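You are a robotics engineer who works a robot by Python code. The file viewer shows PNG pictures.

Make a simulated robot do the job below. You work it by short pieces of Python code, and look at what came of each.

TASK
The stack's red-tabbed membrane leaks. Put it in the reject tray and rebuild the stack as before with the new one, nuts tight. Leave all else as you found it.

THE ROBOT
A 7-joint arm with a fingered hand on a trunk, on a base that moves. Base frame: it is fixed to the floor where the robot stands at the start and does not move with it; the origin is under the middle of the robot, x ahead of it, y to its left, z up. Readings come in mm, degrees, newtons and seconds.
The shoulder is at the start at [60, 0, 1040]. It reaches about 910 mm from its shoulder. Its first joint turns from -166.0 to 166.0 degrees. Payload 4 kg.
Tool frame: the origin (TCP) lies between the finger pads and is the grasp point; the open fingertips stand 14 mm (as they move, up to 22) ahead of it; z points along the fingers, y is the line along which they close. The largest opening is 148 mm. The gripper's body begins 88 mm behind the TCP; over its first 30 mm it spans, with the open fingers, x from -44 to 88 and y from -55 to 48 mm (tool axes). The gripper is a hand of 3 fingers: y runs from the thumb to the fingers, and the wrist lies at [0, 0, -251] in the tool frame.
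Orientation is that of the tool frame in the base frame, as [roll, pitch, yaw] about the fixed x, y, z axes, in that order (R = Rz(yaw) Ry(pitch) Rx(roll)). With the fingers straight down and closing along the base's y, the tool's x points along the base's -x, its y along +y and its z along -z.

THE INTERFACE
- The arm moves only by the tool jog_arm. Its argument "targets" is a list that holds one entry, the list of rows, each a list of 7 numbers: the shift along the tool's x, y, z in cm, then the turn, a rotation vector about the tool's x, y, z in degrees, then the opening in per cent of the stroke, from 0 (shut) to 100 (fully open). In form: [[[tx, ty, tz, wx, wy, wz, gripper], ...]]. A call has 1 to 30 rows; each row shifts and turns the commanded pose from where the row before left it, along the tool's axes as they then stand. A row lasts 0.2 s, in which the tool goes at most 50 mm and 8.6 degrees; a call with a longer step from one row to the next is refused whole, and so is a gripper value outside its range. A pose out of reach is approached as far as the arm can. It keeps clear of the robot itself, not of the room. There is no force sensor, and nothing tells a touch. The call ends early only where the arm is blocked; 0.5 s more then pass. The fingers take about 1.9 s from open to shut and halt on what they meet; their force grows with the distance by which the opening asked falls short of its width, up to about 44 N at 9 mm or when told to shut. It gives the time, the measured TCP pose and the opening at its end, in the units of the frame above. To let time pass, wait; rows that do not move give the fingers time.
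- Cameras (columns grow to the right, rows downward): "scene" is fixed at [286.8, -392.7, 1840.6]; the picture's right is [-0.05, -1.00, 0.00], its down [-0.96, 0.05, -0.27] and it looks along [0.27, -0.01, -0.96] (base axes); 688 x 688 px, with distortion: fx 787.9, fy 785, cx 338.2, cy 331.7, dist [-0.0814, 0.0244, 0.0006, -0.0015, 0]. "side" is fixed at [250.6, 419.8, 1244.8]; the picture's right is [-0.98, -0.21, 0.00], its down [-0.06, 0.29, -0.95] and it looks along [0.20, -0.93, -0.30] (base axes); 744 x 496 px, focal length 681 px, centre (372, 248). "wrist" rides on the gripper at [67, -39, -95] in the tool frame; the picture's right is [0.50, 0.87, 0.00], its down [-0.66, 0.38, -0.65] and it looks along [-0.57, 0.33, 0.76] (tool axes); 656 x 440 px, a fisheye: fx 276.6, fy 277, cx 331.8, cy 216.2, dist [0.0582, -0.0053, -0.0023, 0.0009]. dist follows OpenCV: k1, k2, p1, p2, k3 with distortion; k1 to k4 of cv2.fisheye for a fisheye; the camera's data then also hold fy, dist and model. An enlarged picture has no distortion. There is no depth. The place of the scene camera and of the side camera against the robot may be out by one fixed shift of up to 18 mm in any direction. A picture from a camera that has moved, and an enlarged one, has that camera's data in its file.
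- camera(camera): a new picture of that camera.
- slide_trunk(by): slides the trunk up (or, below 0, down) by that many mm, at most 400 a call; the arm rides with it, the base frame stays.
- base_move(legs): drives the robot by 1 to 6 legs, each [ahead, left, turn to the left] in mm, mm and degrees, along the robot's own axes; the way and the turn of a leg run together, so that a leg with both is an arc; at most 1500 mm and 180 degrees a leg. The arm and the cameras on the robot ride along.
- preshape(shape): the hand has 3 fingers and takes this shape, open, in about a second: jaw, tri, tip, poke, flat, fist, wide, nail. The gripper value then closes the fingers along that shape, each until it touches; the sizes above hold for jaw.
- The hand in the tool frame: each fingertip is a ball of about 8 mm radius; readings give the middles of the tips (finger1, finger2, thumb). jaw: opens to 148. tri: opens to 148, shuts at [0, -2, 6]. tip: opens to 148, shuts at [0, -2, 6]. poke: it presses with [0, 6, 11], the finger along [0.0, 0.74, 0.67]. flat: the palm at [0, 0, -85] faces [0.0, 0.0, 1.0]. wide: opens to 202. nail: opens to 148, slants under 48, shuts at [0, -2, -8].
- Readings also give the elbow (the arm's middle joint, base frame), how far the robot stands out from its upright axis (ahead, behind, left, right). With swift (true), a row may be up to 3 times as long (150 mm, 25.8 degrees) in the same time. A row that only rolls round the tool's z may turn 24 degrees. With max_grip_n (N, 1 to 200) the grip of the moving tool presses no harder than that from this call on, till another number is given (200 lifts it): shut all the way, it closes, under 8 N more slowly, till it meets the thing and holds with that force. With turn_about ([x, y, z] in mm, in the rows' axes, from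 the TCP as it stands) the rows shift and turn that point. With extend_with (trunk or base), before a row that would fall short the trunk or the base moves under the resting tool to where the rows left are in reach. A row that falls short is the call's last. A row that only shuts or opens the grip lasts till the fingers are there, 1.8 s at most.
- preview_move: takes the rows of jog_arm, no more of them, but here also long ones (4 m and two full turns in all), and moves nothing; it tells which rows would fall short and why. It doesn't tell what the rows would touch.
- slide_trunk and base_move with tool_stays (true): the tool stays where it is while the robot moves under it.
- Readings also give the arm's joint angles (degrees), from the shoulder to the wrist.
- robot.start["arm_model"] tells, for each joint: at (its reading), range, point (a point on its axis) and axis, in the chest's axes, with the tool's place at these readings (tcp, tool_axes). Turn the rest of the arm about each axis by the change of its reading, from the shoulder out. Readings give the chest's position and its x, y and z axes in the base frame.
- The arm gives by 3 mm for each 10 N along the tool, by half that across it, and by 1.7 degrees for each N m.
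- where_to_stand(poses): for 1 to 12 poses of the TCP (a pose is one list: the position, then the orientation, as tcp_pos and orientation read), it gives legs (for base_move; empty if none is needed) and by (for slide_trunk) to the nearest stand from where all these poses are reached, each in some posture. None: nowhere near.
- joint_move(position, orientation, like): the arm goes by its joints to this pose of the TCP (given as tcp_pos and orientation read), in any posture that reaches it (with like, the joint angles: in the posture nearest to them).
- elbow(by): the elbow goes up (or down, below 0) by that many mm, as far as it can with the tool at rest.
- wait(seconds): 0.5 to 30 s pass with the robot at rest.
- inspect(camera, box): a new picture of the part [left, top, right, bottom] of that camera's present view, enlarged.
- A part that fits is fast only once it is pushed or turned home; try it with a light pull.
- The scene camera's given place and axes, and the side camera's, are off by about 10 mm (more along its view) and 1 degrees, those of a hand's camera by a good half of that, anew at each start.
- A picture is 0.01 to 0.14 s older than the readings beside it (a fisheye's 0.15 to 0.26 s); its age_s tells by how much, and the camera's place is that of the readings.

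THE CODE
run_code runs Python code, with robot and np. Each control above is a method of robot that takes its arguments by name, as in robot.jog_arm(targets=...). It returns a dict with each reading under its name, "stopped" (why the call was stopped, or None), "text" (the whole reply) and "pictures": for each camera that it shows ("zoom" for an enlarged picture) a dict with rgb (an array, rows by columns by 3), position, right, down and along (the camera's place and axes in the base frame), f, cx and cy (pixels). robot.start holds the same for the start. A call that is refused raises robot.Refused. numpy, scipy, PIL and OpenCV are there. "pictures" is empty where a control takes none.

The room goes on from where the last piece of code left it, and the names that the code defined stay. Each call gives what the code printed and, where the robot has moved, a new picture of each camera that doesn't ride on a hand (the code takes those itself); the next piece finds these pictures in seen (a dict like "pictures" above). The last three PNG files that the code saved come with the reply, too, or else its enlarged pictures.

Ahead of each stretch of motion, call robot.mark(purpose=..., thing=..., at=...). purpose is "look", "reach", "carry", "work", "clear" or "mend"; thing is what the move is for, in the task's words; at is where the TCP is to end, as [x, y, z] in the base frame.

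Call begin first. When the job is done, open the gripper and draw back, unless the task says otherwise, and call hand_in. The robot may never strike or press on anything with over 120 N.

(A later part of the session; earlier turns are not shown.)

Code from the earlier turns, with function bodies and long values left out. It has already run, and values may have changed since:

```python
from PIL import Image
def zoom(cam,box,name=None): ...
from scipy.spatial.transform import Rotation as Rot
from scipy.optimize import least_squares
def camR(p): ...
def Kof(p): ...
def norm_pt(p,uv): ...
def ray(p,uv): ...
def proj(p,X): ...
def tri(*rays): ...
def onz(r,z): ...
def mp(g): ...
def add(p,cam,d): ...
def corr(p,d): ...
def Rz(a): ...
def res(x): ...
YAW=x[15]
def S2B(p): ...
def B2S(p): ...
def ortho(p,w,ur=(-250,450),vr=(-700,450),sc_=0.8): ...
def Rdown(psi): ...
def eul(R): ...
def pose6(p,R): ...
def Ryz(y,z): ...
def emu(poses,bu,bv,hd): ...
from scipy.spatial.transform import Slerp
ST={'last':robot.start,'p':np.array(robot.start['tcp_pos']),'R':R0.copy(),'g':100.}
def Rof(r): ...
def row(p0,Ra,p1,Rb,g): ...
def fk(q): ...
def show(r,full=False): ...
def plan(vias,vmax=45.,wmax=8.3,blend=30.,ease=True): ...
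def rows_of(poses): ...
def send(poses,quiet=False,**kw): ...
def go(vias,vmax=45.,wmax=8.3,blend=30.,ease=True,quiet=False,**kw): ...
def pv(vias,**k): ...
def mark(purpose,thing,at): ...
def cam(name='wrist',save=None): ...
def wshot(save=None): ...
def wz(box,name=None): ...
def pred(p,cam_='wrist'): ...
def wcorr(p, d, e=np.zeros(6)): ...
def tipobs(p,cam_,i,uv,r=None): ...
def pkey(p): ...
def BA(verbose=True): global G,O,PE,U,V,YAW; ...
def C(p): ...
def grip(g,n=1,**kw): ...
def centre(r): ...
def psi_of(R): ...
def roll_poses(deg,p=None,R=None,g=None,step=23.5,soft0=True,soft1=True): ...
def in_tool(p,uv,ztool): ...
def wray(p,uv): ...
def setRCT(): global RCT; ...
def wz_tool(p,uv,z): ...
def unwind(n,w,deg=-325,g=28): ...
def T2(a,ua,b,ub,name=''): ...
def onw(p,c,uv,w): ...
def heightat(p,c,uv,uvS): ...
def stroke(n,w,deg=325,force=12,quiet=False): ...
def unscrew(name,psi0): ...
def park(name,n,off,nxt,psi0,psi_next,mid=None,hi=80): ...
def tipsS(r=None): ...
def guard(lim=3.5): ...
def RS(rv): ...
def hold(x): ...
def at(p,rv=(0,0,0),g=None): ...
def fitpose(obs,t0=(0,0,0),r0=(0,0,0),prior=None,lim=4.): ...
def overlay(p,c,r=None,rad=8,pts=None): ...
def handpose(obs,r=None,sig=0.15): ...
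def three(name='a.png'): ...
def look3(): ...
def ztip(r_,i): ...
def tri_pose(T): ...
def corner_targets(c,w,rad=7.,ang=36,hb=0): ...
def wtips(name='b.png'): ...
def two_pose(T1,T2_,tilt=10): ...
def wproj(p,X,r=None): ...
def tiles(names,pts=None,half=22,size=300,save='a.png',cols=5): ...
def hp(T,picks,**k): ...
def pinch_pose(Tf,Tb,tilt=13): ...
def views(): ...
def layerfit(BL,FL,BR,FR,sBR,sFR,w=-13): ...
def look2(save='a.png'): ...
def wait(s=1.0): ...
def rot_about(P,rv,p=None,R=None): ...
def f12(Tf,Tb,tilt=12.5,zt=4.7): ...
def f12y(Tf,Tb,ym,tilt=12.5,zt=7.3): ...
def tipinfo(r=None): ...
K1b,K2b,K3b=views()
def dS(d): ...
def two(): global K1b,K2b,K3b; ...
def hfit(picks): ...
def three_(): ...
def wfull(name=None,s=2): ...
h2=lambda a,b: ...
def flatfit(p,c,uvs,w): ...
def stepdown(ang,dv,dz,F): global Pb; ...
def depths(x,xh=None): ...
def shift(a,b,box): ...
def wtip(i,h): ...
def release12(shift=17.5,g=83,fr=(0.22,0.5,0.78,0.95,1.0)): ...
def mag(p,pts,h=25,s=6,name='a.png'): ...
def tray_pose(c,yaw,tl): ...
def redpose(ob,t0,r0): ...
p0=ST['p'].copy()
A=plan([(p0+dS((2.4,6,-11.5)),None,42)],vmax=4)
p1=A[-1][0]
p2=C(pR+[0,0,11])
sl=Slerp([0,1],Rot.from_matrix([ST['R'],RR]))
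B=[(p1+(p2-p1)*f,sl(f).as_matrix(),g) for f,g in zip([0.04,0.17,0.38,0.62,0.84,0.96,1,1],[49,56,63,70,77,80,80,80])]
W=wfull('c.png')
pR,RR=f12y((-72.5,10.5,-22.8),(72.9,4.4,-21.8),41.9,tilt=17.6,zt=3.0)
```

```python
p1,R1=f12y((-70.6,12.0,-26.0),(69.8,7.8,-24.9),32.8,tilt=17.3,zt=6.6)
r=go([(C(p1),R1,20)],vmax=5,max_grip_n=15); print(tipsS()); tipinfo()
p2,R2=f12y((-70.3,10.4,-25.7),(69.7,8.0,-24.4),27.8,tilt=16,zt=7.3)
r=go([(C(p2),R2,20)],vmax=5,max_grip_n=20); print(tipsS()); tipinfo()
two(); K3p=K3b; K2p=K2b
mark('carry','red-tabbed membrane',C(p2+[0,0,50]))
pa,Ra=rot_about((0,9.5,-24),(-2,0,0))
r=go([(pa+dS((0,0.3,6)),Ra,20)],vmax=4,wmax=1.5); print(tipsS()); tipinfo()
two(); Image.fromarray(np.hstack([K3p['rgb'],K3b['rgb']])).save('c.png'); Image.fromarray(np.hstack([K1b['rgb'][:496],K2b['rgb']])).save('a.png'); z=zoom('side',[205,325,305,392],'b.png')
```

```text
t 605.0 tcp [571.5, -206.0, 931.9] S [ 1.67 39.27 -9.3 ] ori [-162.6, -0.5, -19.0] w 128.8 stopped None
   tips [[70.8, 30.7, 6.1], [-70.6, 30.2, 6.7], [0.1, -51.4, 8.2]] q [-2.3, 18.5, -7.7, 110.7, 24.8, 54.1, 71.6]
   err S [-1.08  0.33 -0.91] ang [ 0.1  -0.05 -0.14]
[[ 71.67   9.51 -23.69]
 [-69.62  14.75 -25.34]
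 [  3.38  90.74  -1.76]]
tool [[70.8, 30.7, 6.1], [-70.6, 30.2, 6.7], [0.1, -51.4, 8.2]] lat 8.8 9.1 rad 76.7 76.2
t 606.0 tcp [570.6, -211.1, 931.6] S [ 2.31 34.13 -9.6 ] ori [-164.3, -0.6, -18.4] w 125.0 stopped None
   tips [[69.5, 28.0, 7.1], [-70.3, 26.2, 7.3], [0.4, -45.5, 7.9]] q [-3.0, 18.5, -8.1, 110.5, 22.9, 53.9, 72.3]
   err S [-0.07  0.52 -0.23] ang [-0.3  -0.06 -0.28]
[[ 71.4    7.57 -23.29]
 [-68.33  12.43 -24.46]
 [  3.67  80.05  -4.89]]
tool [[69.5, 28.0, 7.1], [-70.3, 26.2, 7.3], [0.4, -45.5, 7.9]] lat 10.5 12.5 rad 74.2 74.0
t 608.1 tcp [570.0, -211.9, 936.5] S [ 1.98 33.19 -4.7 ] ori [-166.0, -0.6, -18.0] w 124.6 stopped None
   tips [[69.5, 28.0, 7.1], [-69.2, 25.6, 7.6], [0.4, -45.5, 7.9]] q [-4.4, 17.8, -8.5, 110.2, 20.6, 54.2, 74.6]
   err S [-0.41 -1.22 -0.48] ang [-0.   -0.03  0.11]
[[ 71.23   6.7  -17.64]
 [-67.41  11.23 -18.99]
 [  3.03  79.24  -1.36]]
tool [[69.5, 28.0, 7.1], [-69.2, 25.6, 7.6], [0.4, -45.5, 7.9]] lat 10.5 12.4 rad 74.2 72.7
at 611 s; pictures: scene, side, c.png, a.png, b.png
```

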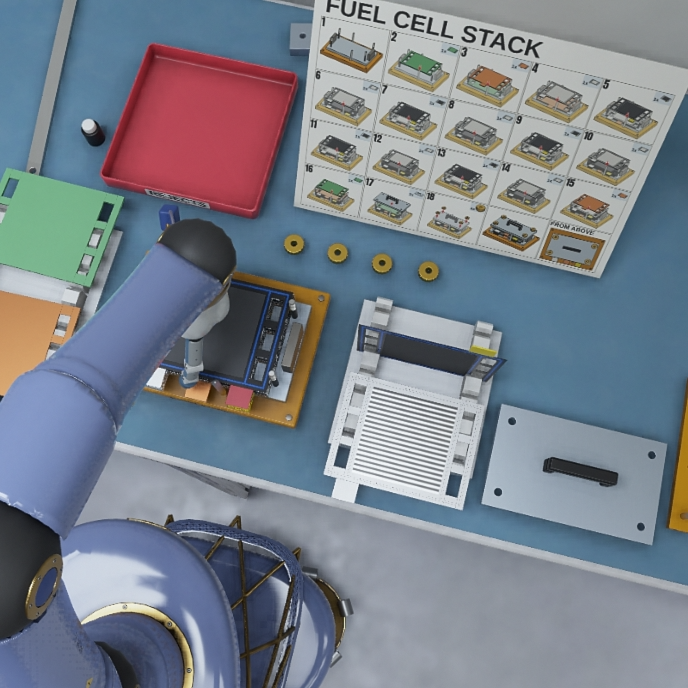

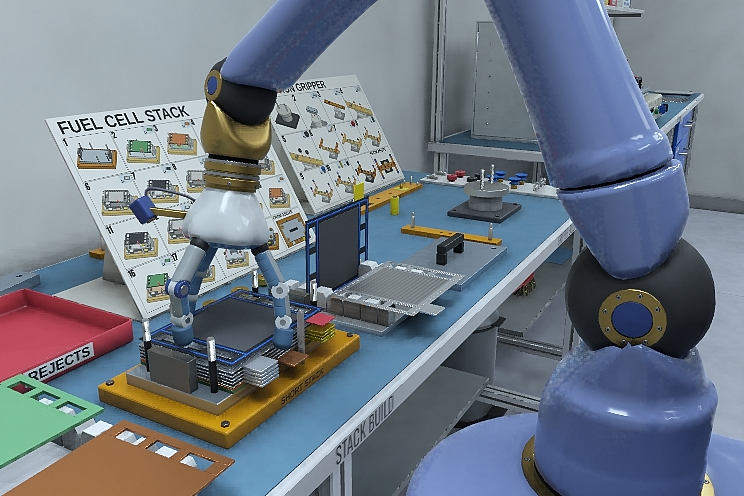

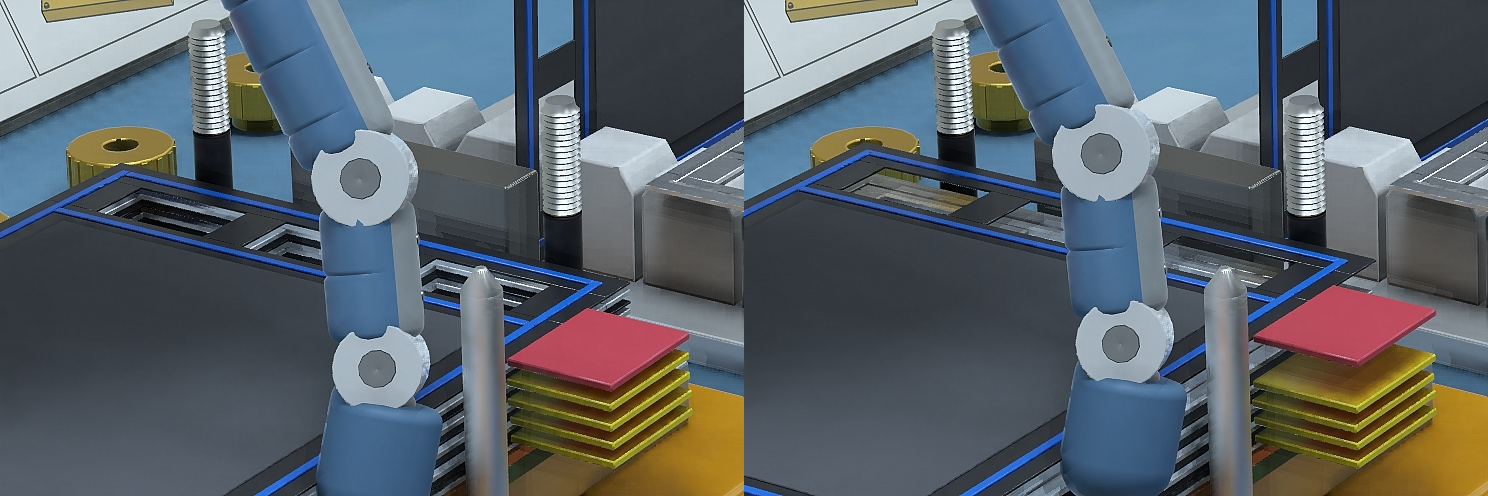

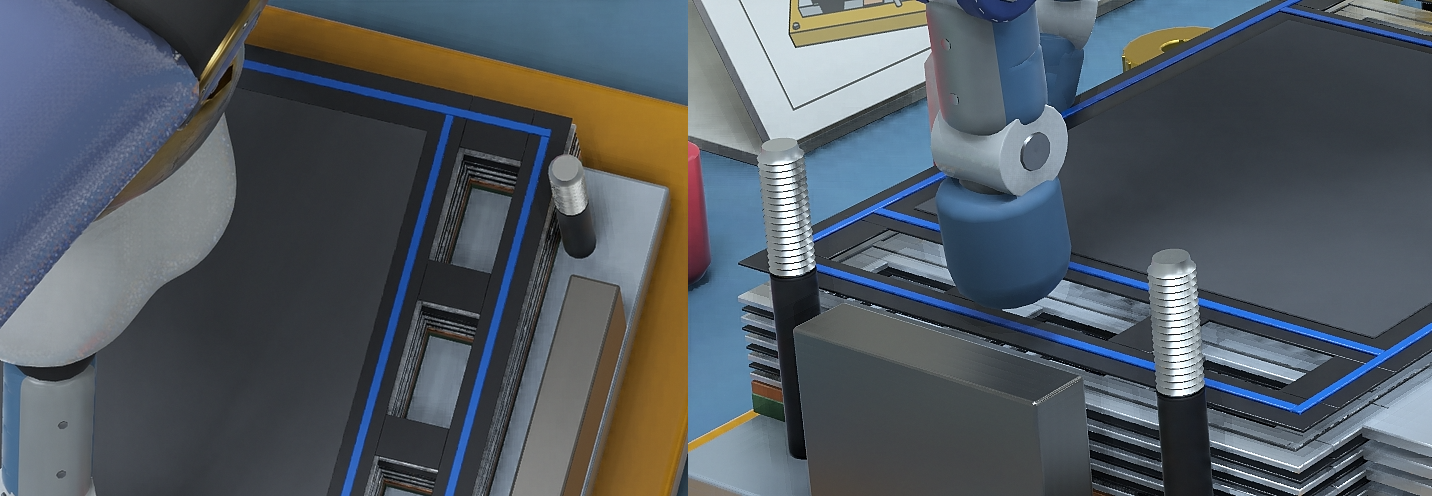

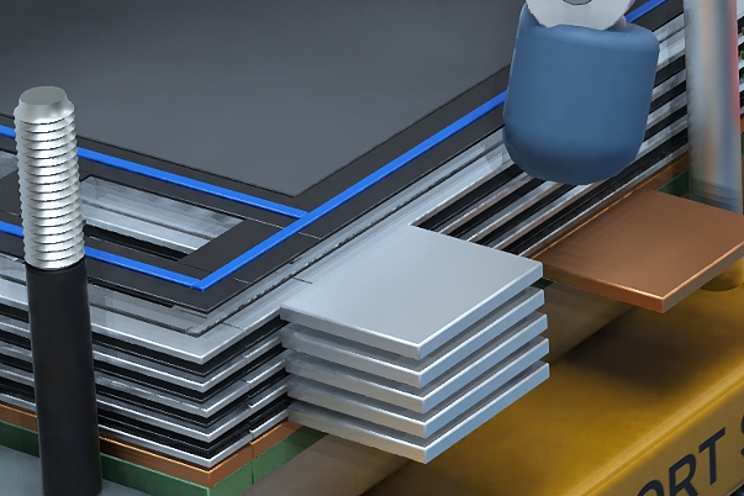

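```python
pk=[(49,263),(613,429),(121,143),(631,260),(572,119)]
mag([K2b,K2b,K3b,K3b,K1b],pk,name='c.png')
x=layerfit(*pk,None,w=-16); depths(x)
```

```text
pose [ -0.23   0.24 -16.53   0.14   0.02   0.58] rms px 0.3407438393536276
tips in plate frame [[71.5, 5.7, -1.1], [-67.1, 11.7, -2.5], [4.1, 79.0, 15.0]]
corners w [-16.3, -16.8, -16.7, -16.3]
at 611 s; pictures: c.png
```

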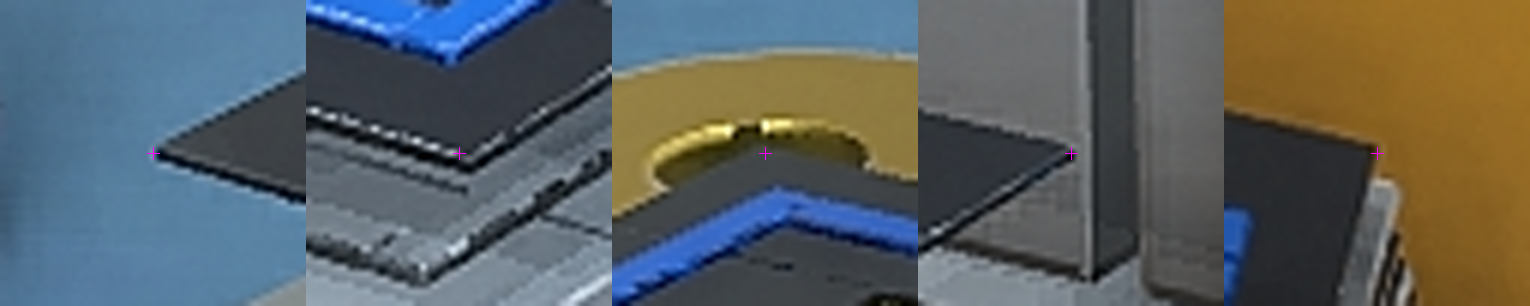

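```python
hold(x)
r=go([at((-0.3,0.1,3),(0,0,0.5),20)],vmax=6); print(tipsS()); tipinfo()
two(); Image.fromarray(np.hstack([K1b['rgb'][:496],K2b['rgb']])).save('a.png')
```

```text
t 614.5 tcp [569.3, -211.1, 955.6] S [ 1.07 33.75 14.4 ] ori [-166.1, -0.6, -17.9] w 123.8 stopped None
   tips [[69.5, 28.0, 7.1], [-69.2, 25.6, 7.6], [0.4, -45.5, 7.9]] q [-4.7, 16.2, -8.8, 108.7, 19.6, 57.1, 75.9]
   err S [-1.29 -0.54 -0.83] ang [ 0.04 -0.01  0.28]
[[ 70.37   7.36   1.51]
 [-68.28  11.64   0.15]
 [  2.05  79.8   17.66]]
tool [[69.5, 28.0, 7.1], [-69.2, 25.6, 7.6], [0.4, -45.5, 7.9]] lat 10.5 12.4 rad 74.2 72.7
at 616 s; pictures: scene, side, b.png, c.png, a.png
```

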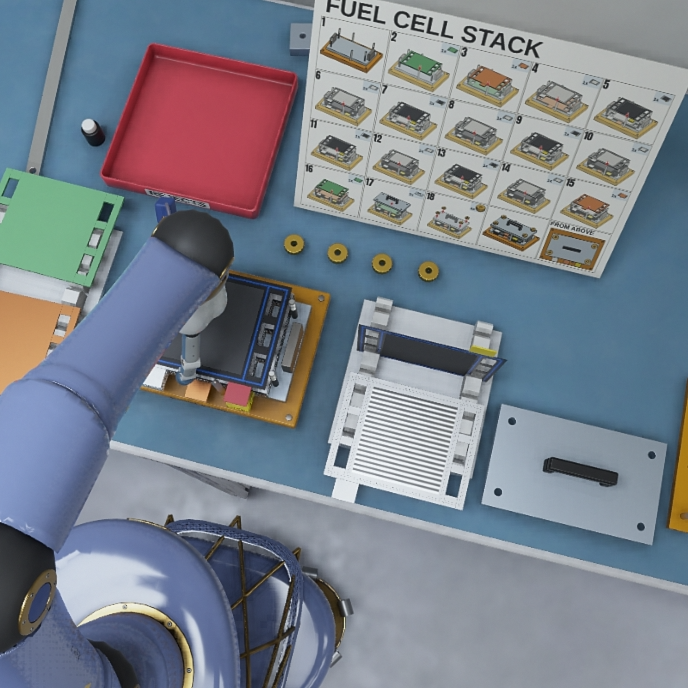

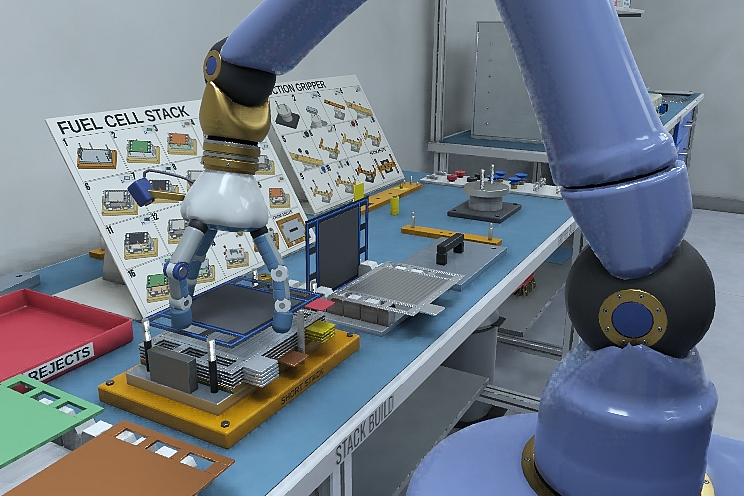

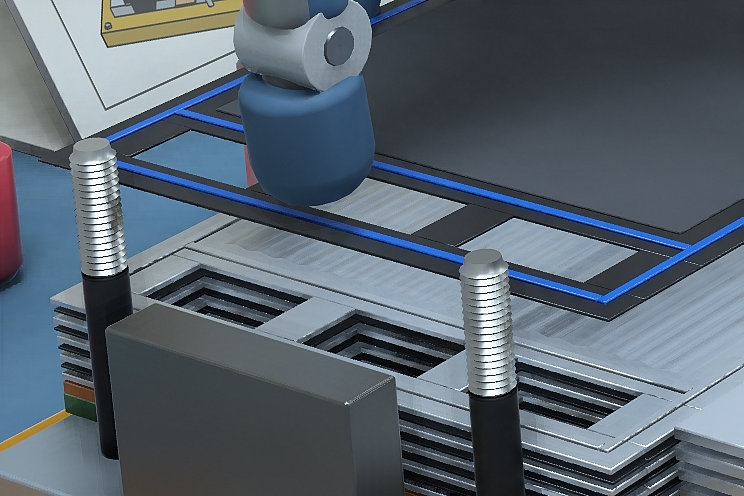

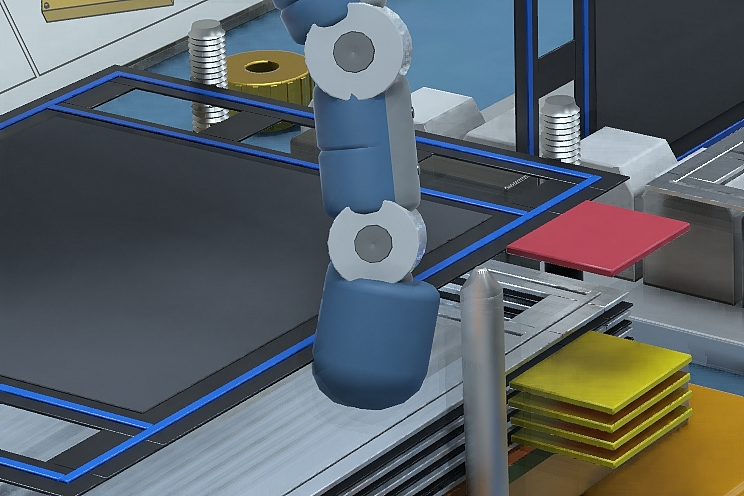

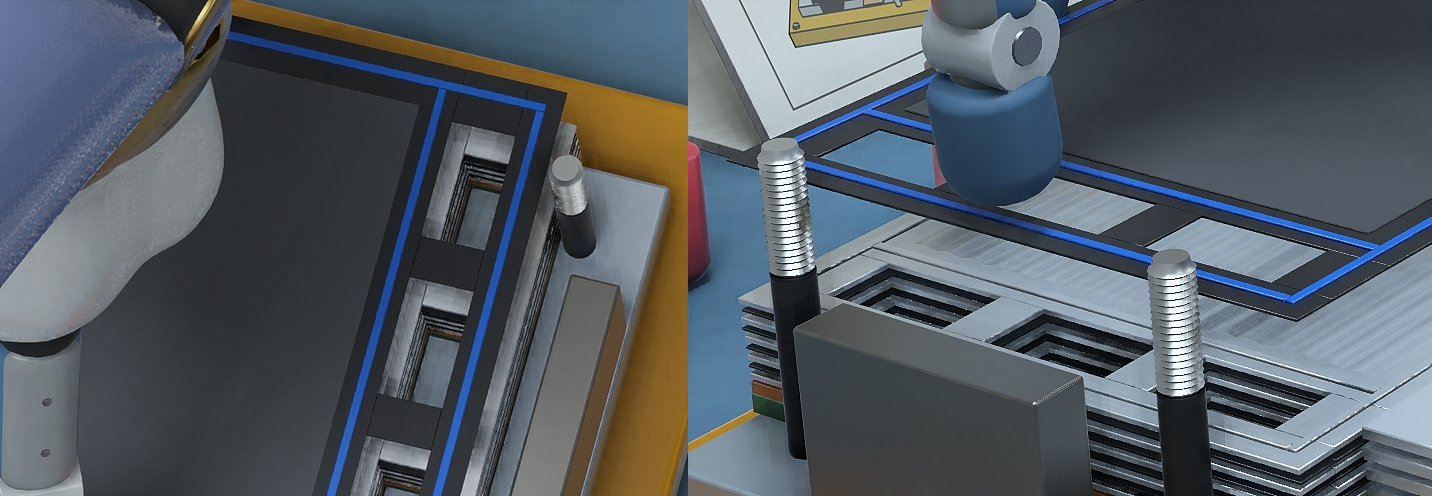

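```python
pk=[(38,159),(610,319),(116,65),(629,177),(567,92)]
mag([K2b,K2b,K3b,K3b,K1b],pk,name='c.png')
x=layerfit(*pk,None,w=3); depths(x); hold(x)
for c,t in [((268,100,-53),11),((268,100,-53),12.5),((268,100,-52),14)]:
    print(c,t,pv([at((0,0,30),(0,0,0),20),at((c[0],c[1],0),(0,-t,0),20),at(c,(0,-t,0),20)])[:420],'\n')
```

```text
pose [-0.3   0.1   2.39  0.97 -0.16  0.84] rms px 0.7476957654298575
tips in plate frame [[70.8, 6.2, -1.2], [-67.8, 12.5, -2.3], [3.6, 79.9, 13.9]]
corners w [4.0, 1.1, 0.8, 3.6]
(268, 100, -53) 11 every row is in reach
fingertips at the last pose, as now bent (base frame): [[913.0, -240.0, 901.0], [784.0, -195.0, 874.0], [868.0, -150.0, 902.0]] 

(268, 100, -53) 12.5 every row is in reach
fingertips at the last pose, as now bent (base frame): [[912.0, -240.0, 903.0], [785.0, -195.0, 872.0], [868.0, -150.0, 902.0]] 

(268, 100, -52) 14 every row is in reach
fingertips at the last pose, as now bent (base frame): [[912.0, -240.0, 906.0], [785.0, -195.0, 871.0], [867.0, -150.0, 903.0]]
at 618 s; pictures: scene, side, c.png
```

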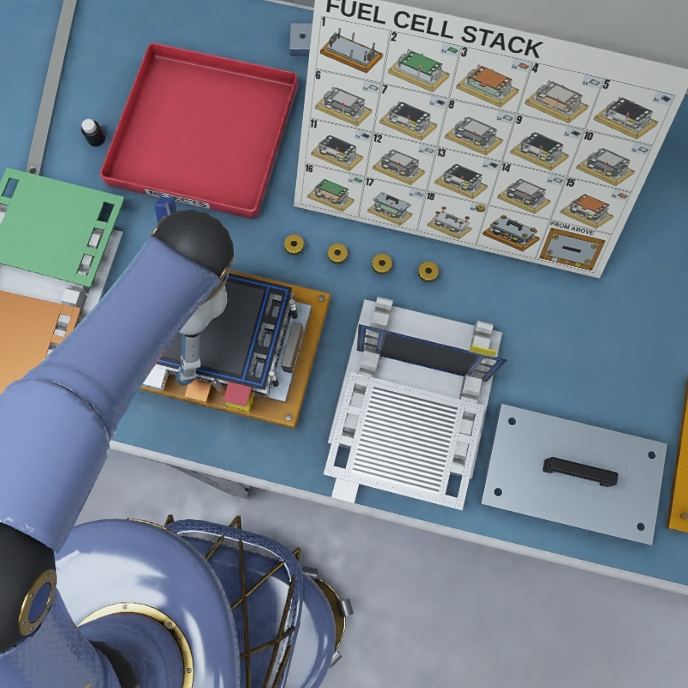

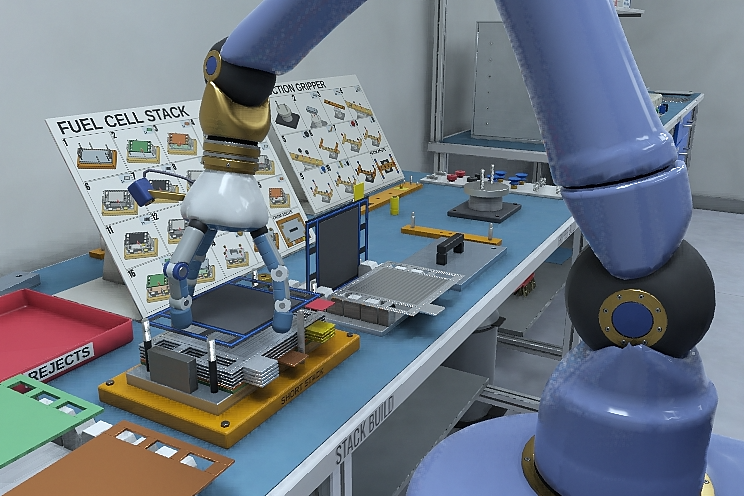

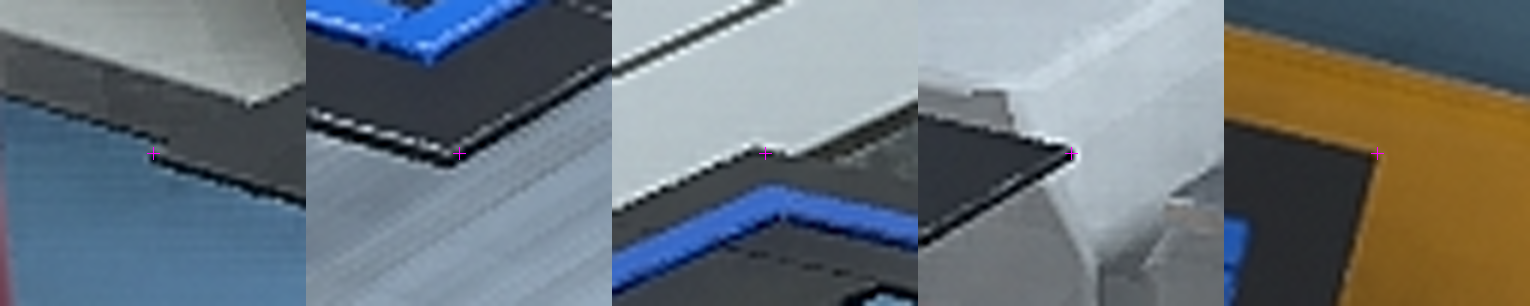

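```python
fin=at((268.5,102,-47),(0,-11.5,0),20)
mark('carry','red-tabbed membrane',fin[0])
A=plan([at((-0.3,0,17),(0.5,0,0.6),20)],vmax=7,ease=False)
p_,R_=ST['p'],ST['R']; ST['p'],ST['R']=A[-1][0],A[-1][1]
B=plan([at((0,0,35),(0,0,0.5),20),at((145,80,35),(0,-5,0),20),at((268.5,102,-5),(0,-11.5,0),20),fin],vmax=24,blend=25)
ST['p'],ST['R']=p_,R_
r=send(A+B); print(tipsS()); tipinfo()
TR1=zoom('scene',[80,20,320,260],'a.png'); TR2=zoom('side',[0,230,240,390],'b.png'); W=wfull('c.png')
```

```text
t 622.6 tcp [856.3, -191.3, 906.2] S [269.49 137.26 -35.  ] ori [-166.7, -11.7, -19.0] w 123.8 stopped None
   tips [[70.4, 25.5, 6.6], [-69.2, 25.6, 7.6], [0.4, -45.5, 7.9]] q [-9.9, 62.4, -6.7, 37.4, 18.7, 67.7, 92.6]
   err S [ 0.3   0.9  -0.64] ang [0.04 0.24 0.06]
[[340.12 111.66 -32.76]
 [203.7  116.22 -62.05]
 [270.81 183.34 -32.2 ]]
tool [[70.4, 25.5, 6.6], [-69.2, 25.6, 7.6], [0.4, -45.5, 7.9]] lat 13.1 12.4 rad 73.7 72.7
at 624 s; pictures: scene, side, a.png, b.png, c.png
```

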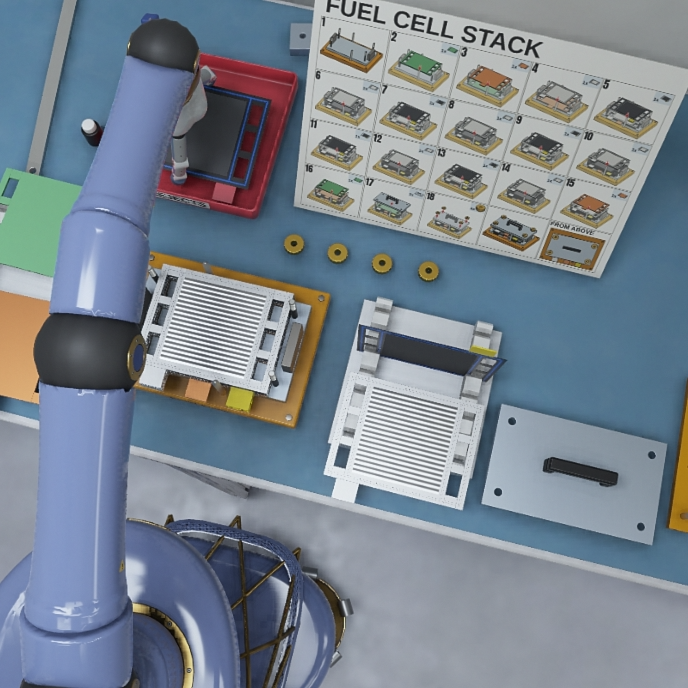

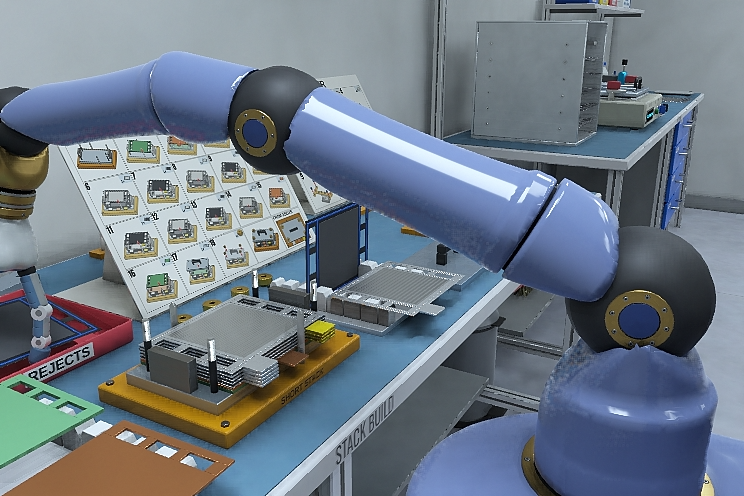

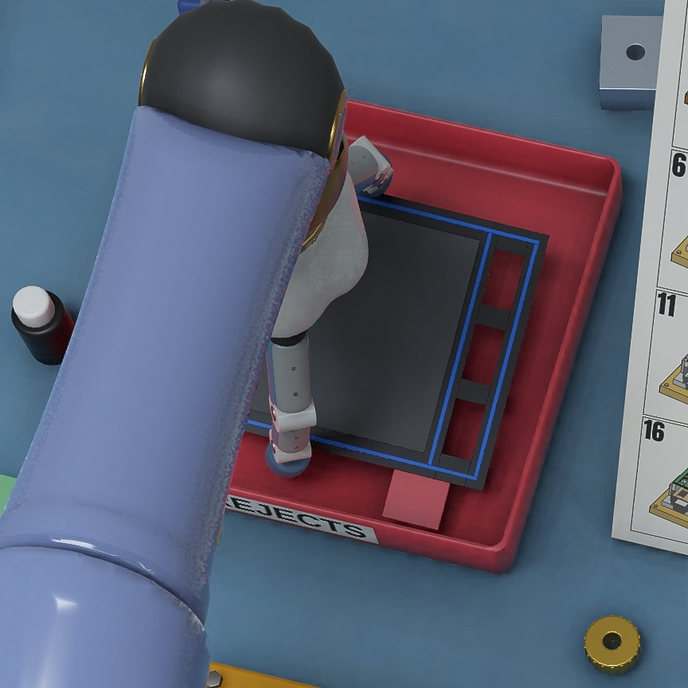

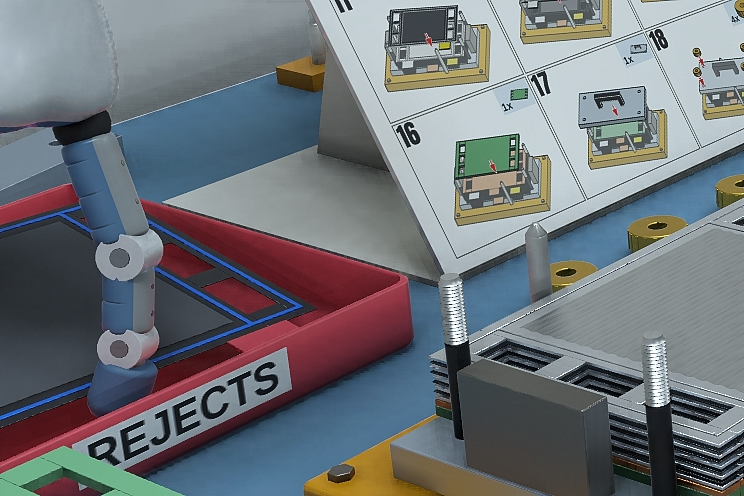

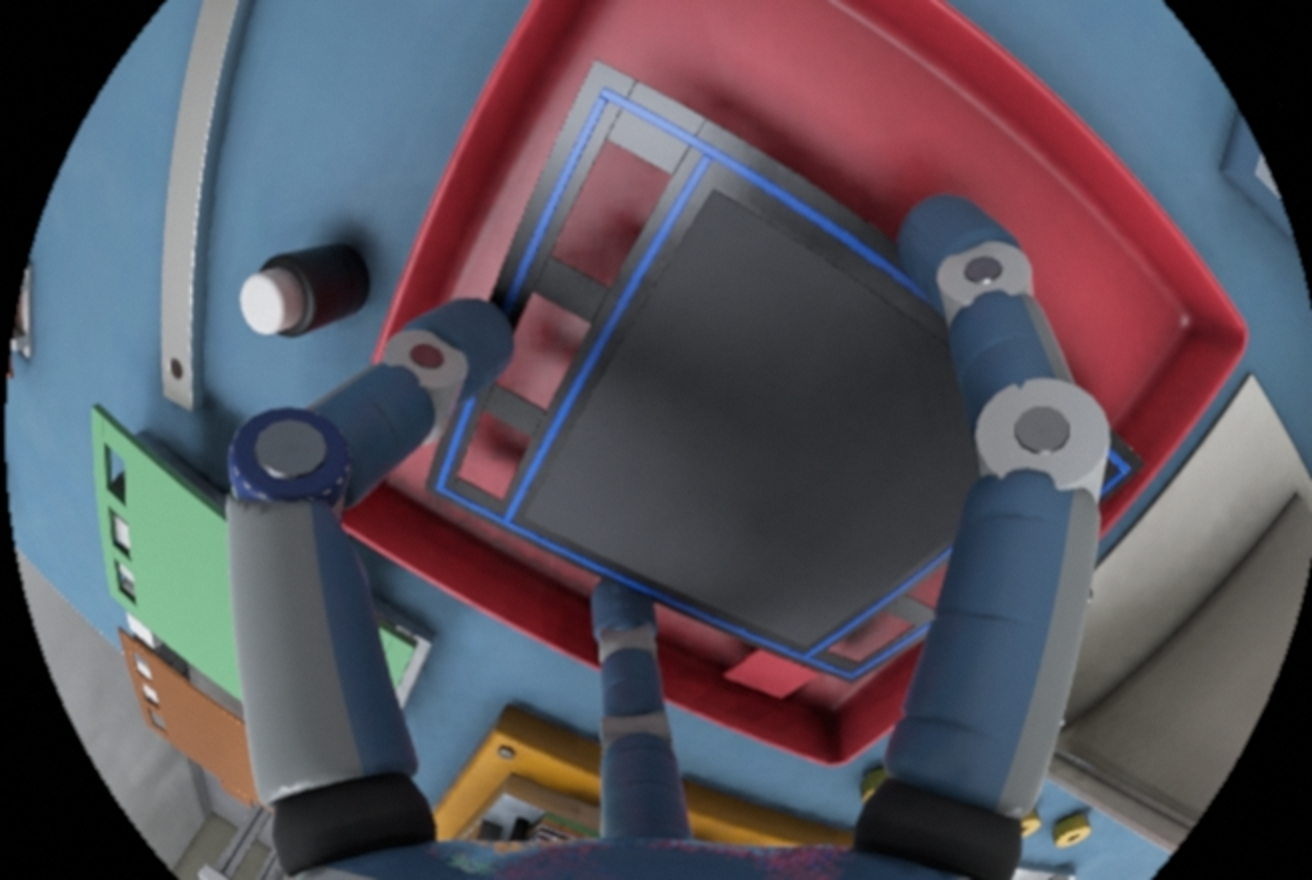

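```python
print(pv([at((268.5,102,-54.3),(0,-10,0),20)])[:200])
r=go([at((268.5,102,-54.3),(0,-10,0),20)],vmax=6,wmax=2); print(tipsS())
mark('clear','red-tabbed membrane',ST['p']+dS((0,9,0)))
r=release12(shift=9,g=77,fr=(0.3,0.65,0.9,1.0)); print(tipsS())
W=wfull('c.png')
```

```text
every row is in reach
fingertips at the last pose, as now bent (base frame): [[914.0, -238.0, 899.0], [785.0, -193.0, 874.0], [869.0, -149.0, 901.0]]
t 626.9 tcp [854.2, -192.8, 898.3] S [267.92 135.21 -42.9 ] ori [-167.0, -10.6, -18.7] w 123.8 stopped None
   tips [[70.4, 25.5, 6.6], [-69.2, 25.6, 7.6], [0.4, -45.5, 7.9]] q [-9.7, 64.3, -6.8, 34.8, 18.5, 69.3, 93.0]
   err S [-1.6  -1.15 -1.22] ang [-0.21 -0.15  0.3 ]
[[338.7  109.91 -41.91]
 [201.72 113.77 -68.57]
 [269.1  181.3  -40.34]]
t 628.7 tcp [858.2, -184.4, 898.0] S [269.27 144.41 -43.2 ] ori [-167.1, -10.5, -18.9] w 157.0 stopped None
   tips [[74.5, 43.2, 3.6], [-74.2, 43.6, 4.7], [-0.6, -85.8, 2.8]] q [-10.5, 65.1, -6.9, 33.2, 18.3, 70.2, 94.2]
   err S [-0.17 -0.95 -1.52] ang [-0.31 -0.04  0.08]
[[343.62 100.81 -42.56]
 [197.68 105.14 -70.8 ]
 [268.27 228.74 -27.16]]
at 629 s; pictures: scene, side, c.png
```

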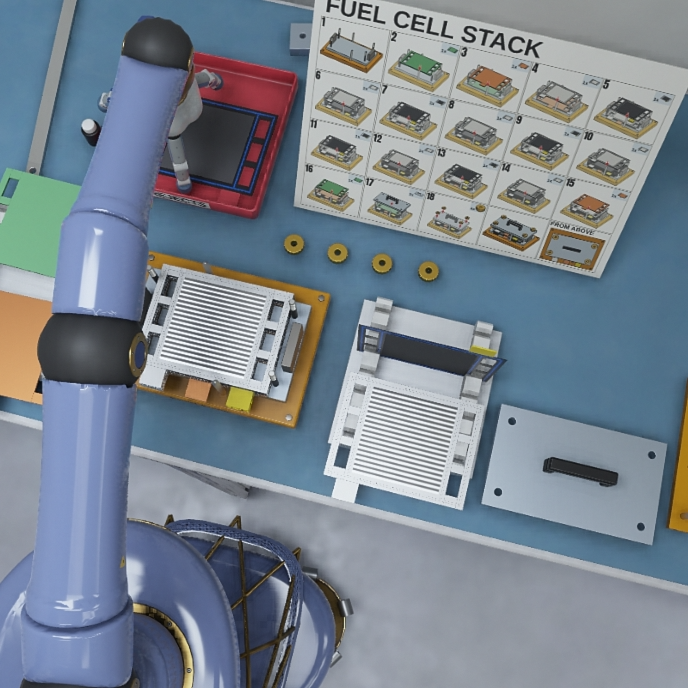

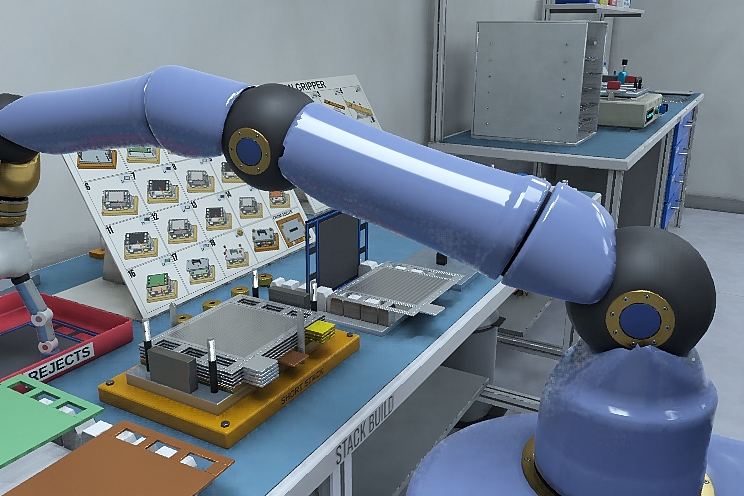

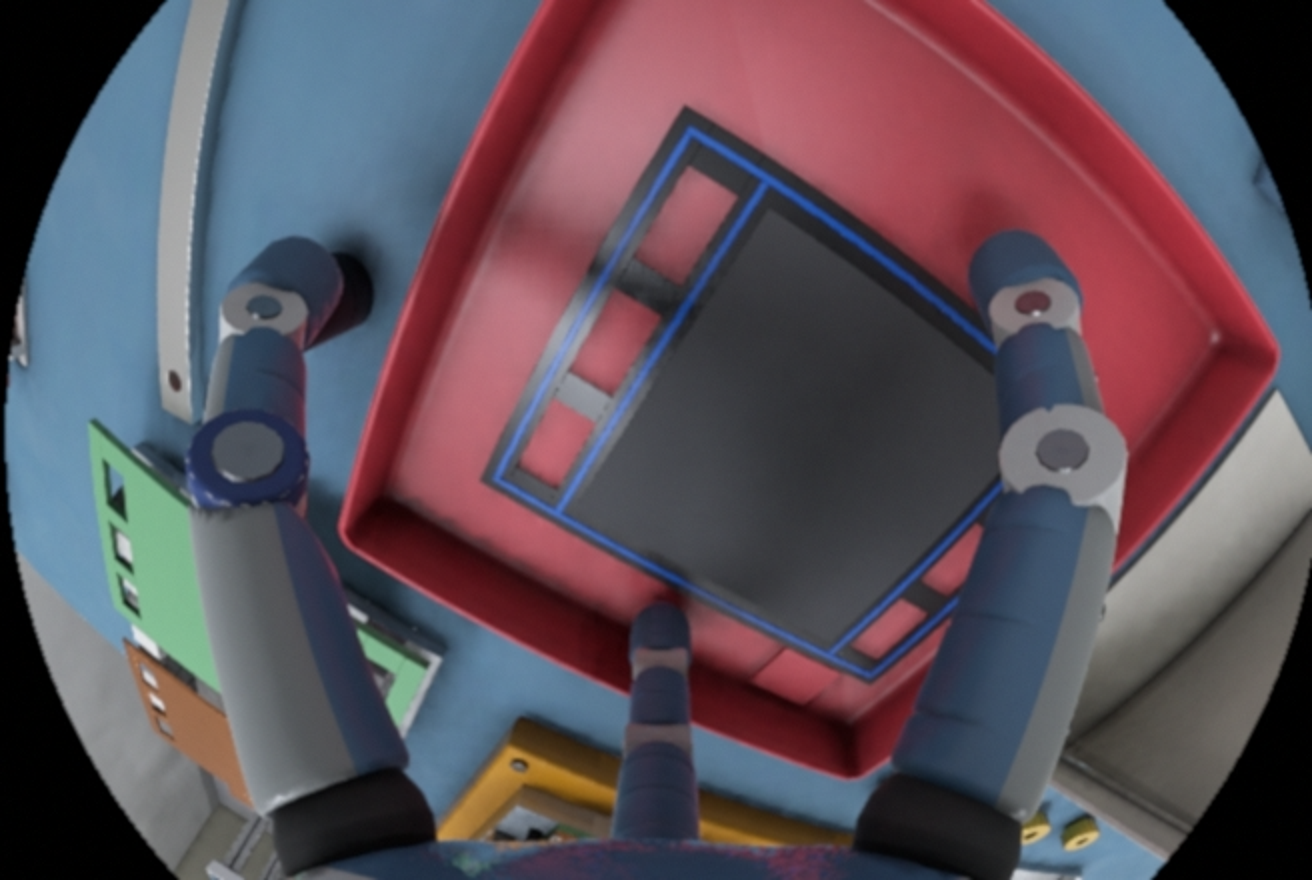

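```python
def Rtab(a):
    """tool for the tab pinch; a=90: straight down (thumb at the back), a=0: pointing to the back (thumb on top)"""
    a=np.radians(a); z=np.array([np.cos(a),0,-np.sin(a)]); x=np.array([0,-1.,0]); return Rz(YAW)@np.c_[x,np.cross(z,x),z]
def pose6(p,R): return [float(v) for v in list(p)+list(eul(R))]
Ppick=pose6(S2B((25,-314,76)),Rtab(90)); Plift=pose6(S2B((25,-314,125)),Rtab(90))
Pplace=pose6(S2B((-84,-55,-2)),Rtab(9)); Pabove=pose6(S2B((-84,-55,60)),Rtab(14))
print(Ppick,Pplace)
for ps in ([Ppick,Plift],[Pplace,Pabove],[Ppick,Plift,Pplace,Pabove]):
    r=robot.where_to_stand(poses=ps); print(r['text'])
am=robot.start['arm_model']; print(am)
```

```text
[489.66638305334664, -550.4522192108931, 1017.2031852115841, 179.99999999999997, 0.0, -107.14239886025388] [461.84830083076054, -270.8307709966021, 939.2031852115841, -99.00000000000001, 1.2722218725854067e-14, -107.14239886025389]
legs: [[0.0, -75.0, 0.0]]
by: 100.0
legs: []
by: -300.0
legs: [[0.0, -300.0, 0.0]]
by: 0.0
{'at': [-6.56, -24.24, -54.61, 113.68, -19.78, 81.46, -132.47], 'range': [[-164.0, 164.0], [-84.0, 118.0], [-147.0, 147.0], [2.0, 147.0], [-164.0, 164.0], [-115.0, 115.0], [-172.0, 172.0]], 'point': [[60.1, 0.0, -161.7], [60.1, 0.0, 0.2], [18.9, -4.7, 92.3], [-54.6, -43.2, 315.8], [16.3, -124.8, 334.4], [176.7, -271.7, 301.7], [176.7, -271.7, 231.7]], 'axis': [[-0.0001, 0.0, -1.0], [-0.1142, 0.9935, 0.0], [-0.4078, -0.0469, 0.9119], [0.6724, 0.6602, 0.3347], [0.7295, -0.6677, -0.1485], [0.6752, 0.7377, -0.0001], [-0.0001, 0.0, -1.0]], 'slides': [False, False, False, False, False, False, False], 'tcp': [176.7, -271.7, 51.1], 'tool_axes': [[-1.0, -0.0001, 0.0001], [-0.0001, 1.0, 0.0], [-0.0001, 0.0, -1.0]]}
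at 629 s; pictures: scene, side
```

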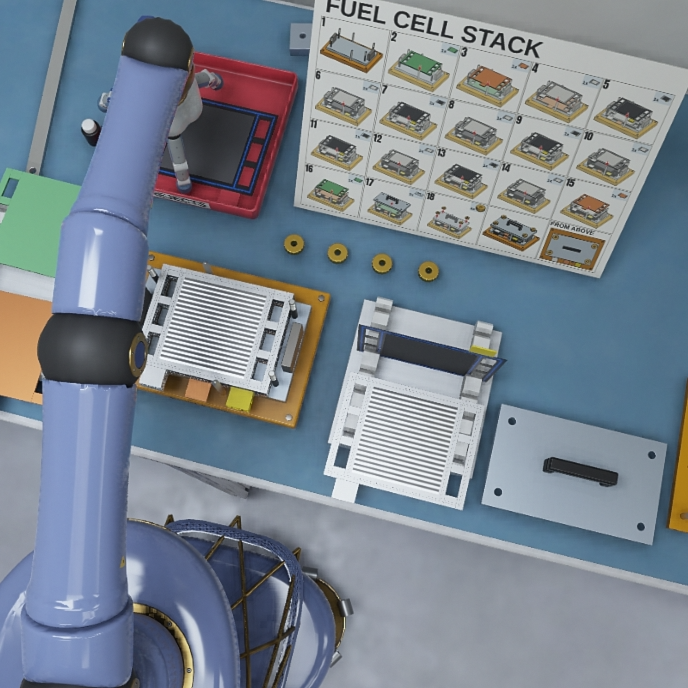

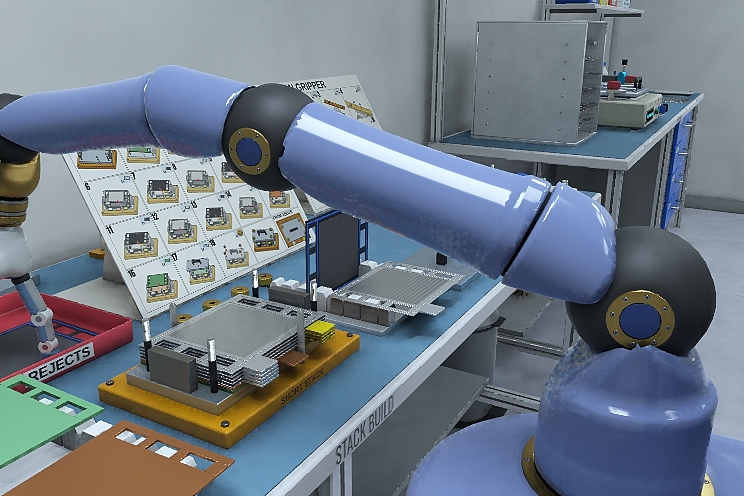

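```python
AP=np.array(am['point'],float); AX=np.array(am['axis'],float); AX/=np.linalg.norm(AX,axis=1)[:,None]; Q0=np.array(am['at']); RG=np.array(am['range'])
def fk(q,allp=False):
    R=np.eye(3); t=np.zeros(3); pts=[]
    for i in range(7):
        pts.append(R@AP[i]+t)
        Ri=Rot.from_rotvec(AX[i]*np.radians(q[i]-Q0[i])).as_matrix()
        t=R@(AP[i]-Ri@AP[i])+t; R=R@Ri
    p=R@np.array(am['tcp'])+t; Rt=R@np.array(am['tool_axes']).T
    return (p,Rt,pts) if allp else (p,Rt)
r=ST['last']; p,Rt=fk(r['joint angles']); Rc=np.array(r['chest axes']).T; print(Rc@p+r['chest position'],r['tcp_pos'],eul(Rc@Rt),r['orientation'], B2S(np.array(r['chest position'])))
def ik(pS,RS,chest,q0,wq=0.02):
    pt=np.array(pS,float)-chest
    def res(q):
        p,R=fk(q); return np.r_[p-pt,Rot.from_matrix(R@RS.T).as_rotvec()*300,(q-q0)*wq]
    s=least_squares(res,np.clip(q0,RG[:,0]+1,RG[:,1]-1),bounds=(RG[:,0],RG[:,1])); return s.x,np.linalg.norm(s.fun[:6])
def RtabS(a):
    """finger1 on the membrane's upper (back) face; a=90 tool down, a=0 tool pointing to the back"""
    a=np.radians(a); z=np.array([np.cos(a),0,-np.sin(a)]); n=np.array([np.sin(a),0,np.cos(a)]); m=np.cross(z,n)
    return np.c_[0.866025*n-0.5*m,0.5*n+0.866025*m,z]
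print(RtabS(90).round(2), eul(Rz(YAW)@RtabS(90)))
path=[((22,-314,125),90),((22,-314,76),90),((22,-314,130),90),((0,-230,150),75),((-25,-140,150),60),((-45,-55,130),45),((-65,-55,100),28),((-80,-55,55),12),((-84,-55,-2),9),((-105,-55,-15),9)]
for d in [(-80,-300,0),(-120,-300,0),(-100,-250,0),(-130,-330,50)]:
    ch=np.array([-480,2,97.])+d; q=np.array([0,20,0,90,0,70,60.]); print(d)
    for pS,a in path:
        q,e=ik(pS,RtabS(a),ch,q); print('  ',pS,a,q.round(0),round(e,1),'elbow',(fk(q,True)[2][3]+ch).round(0))
```

```text
[ 857.27 -183.71  897.08] [858.2, -184.4, 898.0] [-167.13106049466666, -10.363089251774202, -18.80343849468557] [-167.1, -10.5, -18.9] [-476.16   -4.83   97.  ]
[[ 0.87  0.5   0.  ]
 [ 0.5  -0.87  0.  ]
 [ 0.    0.   -1.  ]] [180.0, 0.0, 12.8576104497663]
(-80, -300, 0)
   (22, -314, 125) 90 [ 2. 29. -0. 67.  0. 84. 58.] 0.0 elbow [-303. -304.  373.]
   (22, -314, 76) 90 [ 2. 30. -0. 74.  0. 76. 58.] 0.0 elbow [-300. -304.  371.]
   (22, -314, 130) 90 [ 2. 29. -0. 66.  0. 85. 58.] 0.0 elbow [-303. -304.  373.]
   (0, -230, 150) 75 [-7. 14.  3. 87. -3. 65. 70.] 0.0 elbow [-385. -283.  415.]
   (-25, -140, 150) 60 [-17.   5.   8. 103. -18.  46.  94.] 0.0 elbow [-440. -275.  430.]
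   (-45, -55, 130) 45 [-29.   5.  12. 113. -53.  37. 138.] 0.0 elbow [-445. -258.  429.]
   (-65, -55, 100) 28 [-121.   42.  -91.  130.  -42.    1.  151.] 0.0 elbow [-583.  -87.  348.]
   (-80, -55, 55) 12 [-121.   80.  -88.  139.  -18.  -17.  160.] 0.0 elbow [-642.    4.  153.]
   (-84, -55, -2) 9 [-123.   94.  -79.  139.   -7.  -17.  166.] 0.0 elbow [-650.    4.   66.]
   (-105, -55, -15) 9 [-127.   95.  -77.  140.   -5.  -15.  167.] 0.0 elbow [-673.  -10.   58.]
(-120, -300, 0)
   (22, -314, 125) 90 [ 2. 39. -0. 51.  0. 90. 58.] 0.0 elbow [-301. -305.  337.]
   (22, -314, 76) 90 [ 2. 38. -0. 60.  0. 81. 58.] 0.0 elbow [-303. -305.  339.]
   (22, -314, 130) 90 [ 2. 39. -0. 50.  0. 91. 58.] 0.0 elbow [-300. -305.  336.]
   (0, -230, 150) 75 [-7. 21.  2. 77. -3. 68. 69.] 0.0 elbow [-387. -278.  398.]
   (-25, -140, 150) 60 [-18.  11.   4.  95. -16.  47.  91.] 0.0 elbow [-446. -264.  421.]
   (-45, -55, 130) 45 [-34.  10.   3. 107. -50.  35. 132.] 0.0 elbow [-462. -242.  422.]
   (-65, -55, 100) 28 [-110.   41.  -85.  125.  -36.   -1.  143.] 0.0 elbow [-583.  -75.  349.]
   (-80, -55, 55) 12 [-113.   78.  -86.  134.  -11.  -20.  150.] 0.0 elbow [-637.   19.  166.]
   (-84, -55, -2) 9 [-114.   92.  -79.  134.    0.  -20.  156.] 0.0 elbow [-645.   23.   79.]
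   (-105, -55, -15) 9 [-118.   94.  -77.  136.    3.  -19.  157.] 0.0 elbow [-668.   14.   67.]
(-100, -250, 0)
   (22, -314, 125) 90 [ 6. 35. -1. 58.  0. 87. 53.] 0.0 elbow [-300. -274.  353.]
   (22, -314, 76) 90 [ 6. 35. -1. 66.  0. 79. 53.] 0.0 elbow [-300. -273.  353.]
   (22, -314, 130) 90 [ 7. 35. -1. 57.  0. 88. 53.] 0.0 elbow [-300. -274.  353.]
   (0, -230, 150) 75 [-1. 16.  2. 83. -1. 65. 63.] 0.0 elbow [-389. -245.  410.]
   (-25, -140, 150) 60 [-10.   5.   7. 102. -13.  44.  83.] 0.0 elbow [-456. -232.  429.]
   (-45, -55, 130) 45 [-21.   3.  12. 116. -50.  31. 130.] 0.0 elbow [-473. -221.  431.]
   (-65, -55, 100) 28 [-116.   40.  -94.  134.  -31.   -8.  135.] 0.0 elbow [-580.  -39.  357.]
   (-80, -55, 55) 12 [-114.   74.  -86.  144.   -4.  -28.  141.] 0.0 elbow [-618.   64.  186.]
   (-84, -55, -2) 9 [-114.   88.  -76.  144.    9.  -30.  146.] 0.0 elbow [-624.   74.   99.]
   (-105, -55, -15) 9 [-118.   90.  -73.  146.   13.  -28.  147.] 0.0 elbow [-649.   65.   85.]
(-130, -330, 50)
   (22, -314, 125) 90 [-1. 41.  0. 56. -0. 83. 61.] 0.0 elbow [-303. -322.  379.]
   (22, -314, 76) 90 [-1. 41.  0. 64. -0. 75. 61.] 0.0 elbow [-300. -322.  375.]
   (22, -314, 130) 90 [-1. 41.  0. 56. -0. 84. 61.] 0.0 elbow [-303. -322.  379.]
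   (0, -230, 150) 75 [-11.  24.   1.  80.  -4.  61.  73.] 0.0 elbow [-380. -295.  438.]
   (-25, -140, 150) 60 [-25.  16.  -0.  97. -19.  41.  97.] 0.0 elbow [-433. -273.  460.]
   (-45, -55, 130) 45 [-48.  18. -10. 106. -54.  30. 141.] 0.0 elbow [-453. -230.  456.]
   (-65, -55, 100) 28 [-105.   51.  -78.  122.  -33.   -4.  150.] 0.0 elbow [-582.  -61.  353.]
   (-80, -55, 55) 12 [-112.   87.  -81.  128.   -9.  -16.  159.] 0.0 elbow [-642.   -2.  160.]
   (-84, -55, -2) 9 [-114.  101.  -76.  126.    0.  -14.  165.] 0.0 elbow [-652.  -13.   77.]
   (-105, -55, -15) 9 [-118.  102.  -73.  127.    2.  -12.  166.] 0.0 elbow [-674.  -23.   67.]
at 629 s; pictures: none, as the robot has not moved
```

```python
N1=zoom('scene',[460,325,520,385],'a.png'); N2=zoom('side',[315,172,405,232],'b.png')
for d in [(-210,-55,0),(-240,-55,0)]:
    ch=np.array([-476,-4.8,97.])+d; q=np.array([0,20,0,90,0,40,60.]); print(d)
    for pS,a in [((-10,-55,135),60)]+path[5:]:
        q,e=ik(pS,RtabS(a),ch,q); print('  ',pS,a,q.round(0),round(e,1),'elbow',(fk(q,True)[2][3]+ch).round(0))
```

```text
(-210, -55, 0)
   (-10, -55, 135) 60 [-1. 23. -0. 80. -0. 47. 61.] 0.0 elbow [-458.  -58.  391.]
   (-45, -55, 130) 45 [ -1.  11.  -1. 106.  -1.  18.  62.] 0.0 elbow [-527.  -58.  421.]
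   (-65, -55, 100) 28 [ -3.   9.  -2. 127.   2. -18.  59.] 0.0 elbow [-538.  -57.  424.]
   (-80, -55, 55) 12 [ -2.  21.  -2. 139.   1. -58.  60.] 0.0 elbow [-471.  -54.  398.]
   (-84, -55, -2) 9 [ -2.  34.  -1. 139.   1. -74.  61.] 0.0 elbow [-406.  -52.  354.]
   (-105, -55, -15) 9 [ -2.  36.  -1. 142.   1. -80.  61.] 0.0 elbow [-397.  -51.  347.]
(-240, -55, 0)
   (-10, -55, 135) 60 [-1. 29. -0. 71. -0. 50. 61.] 0.0 elbow [-460.  -58.  373.]
   (-45, -55, 130) 45 [ -1.  16.  -1. 100.  -1.  20.  61.] 0.0 elbow [-530.  -58.  412.]
   (-65, -55, 100) 28 [ -3.  13.  -2. 121.   1. -16.  60.] 0.0 elbow [-544.  -56.  417.]
   (-80, -55, 55) 12 [ -2.  24.  -2. 133.   1. -55.  60.] 0.0 elbow [-486.  -54.  390.]
   (-84, -55, -2) 9 [ -2.  36.  -2. 133.   1. -70.  61.] 0.0 elbow [-428.  -52.  348.]
   (-105, -55, -15) 9 [ -2.  37.  -2. 137.   1. -75.  61.] 0.0 elbow [-422.  -51.  342.]
at 629 s; pictures: a.png, b.png
```

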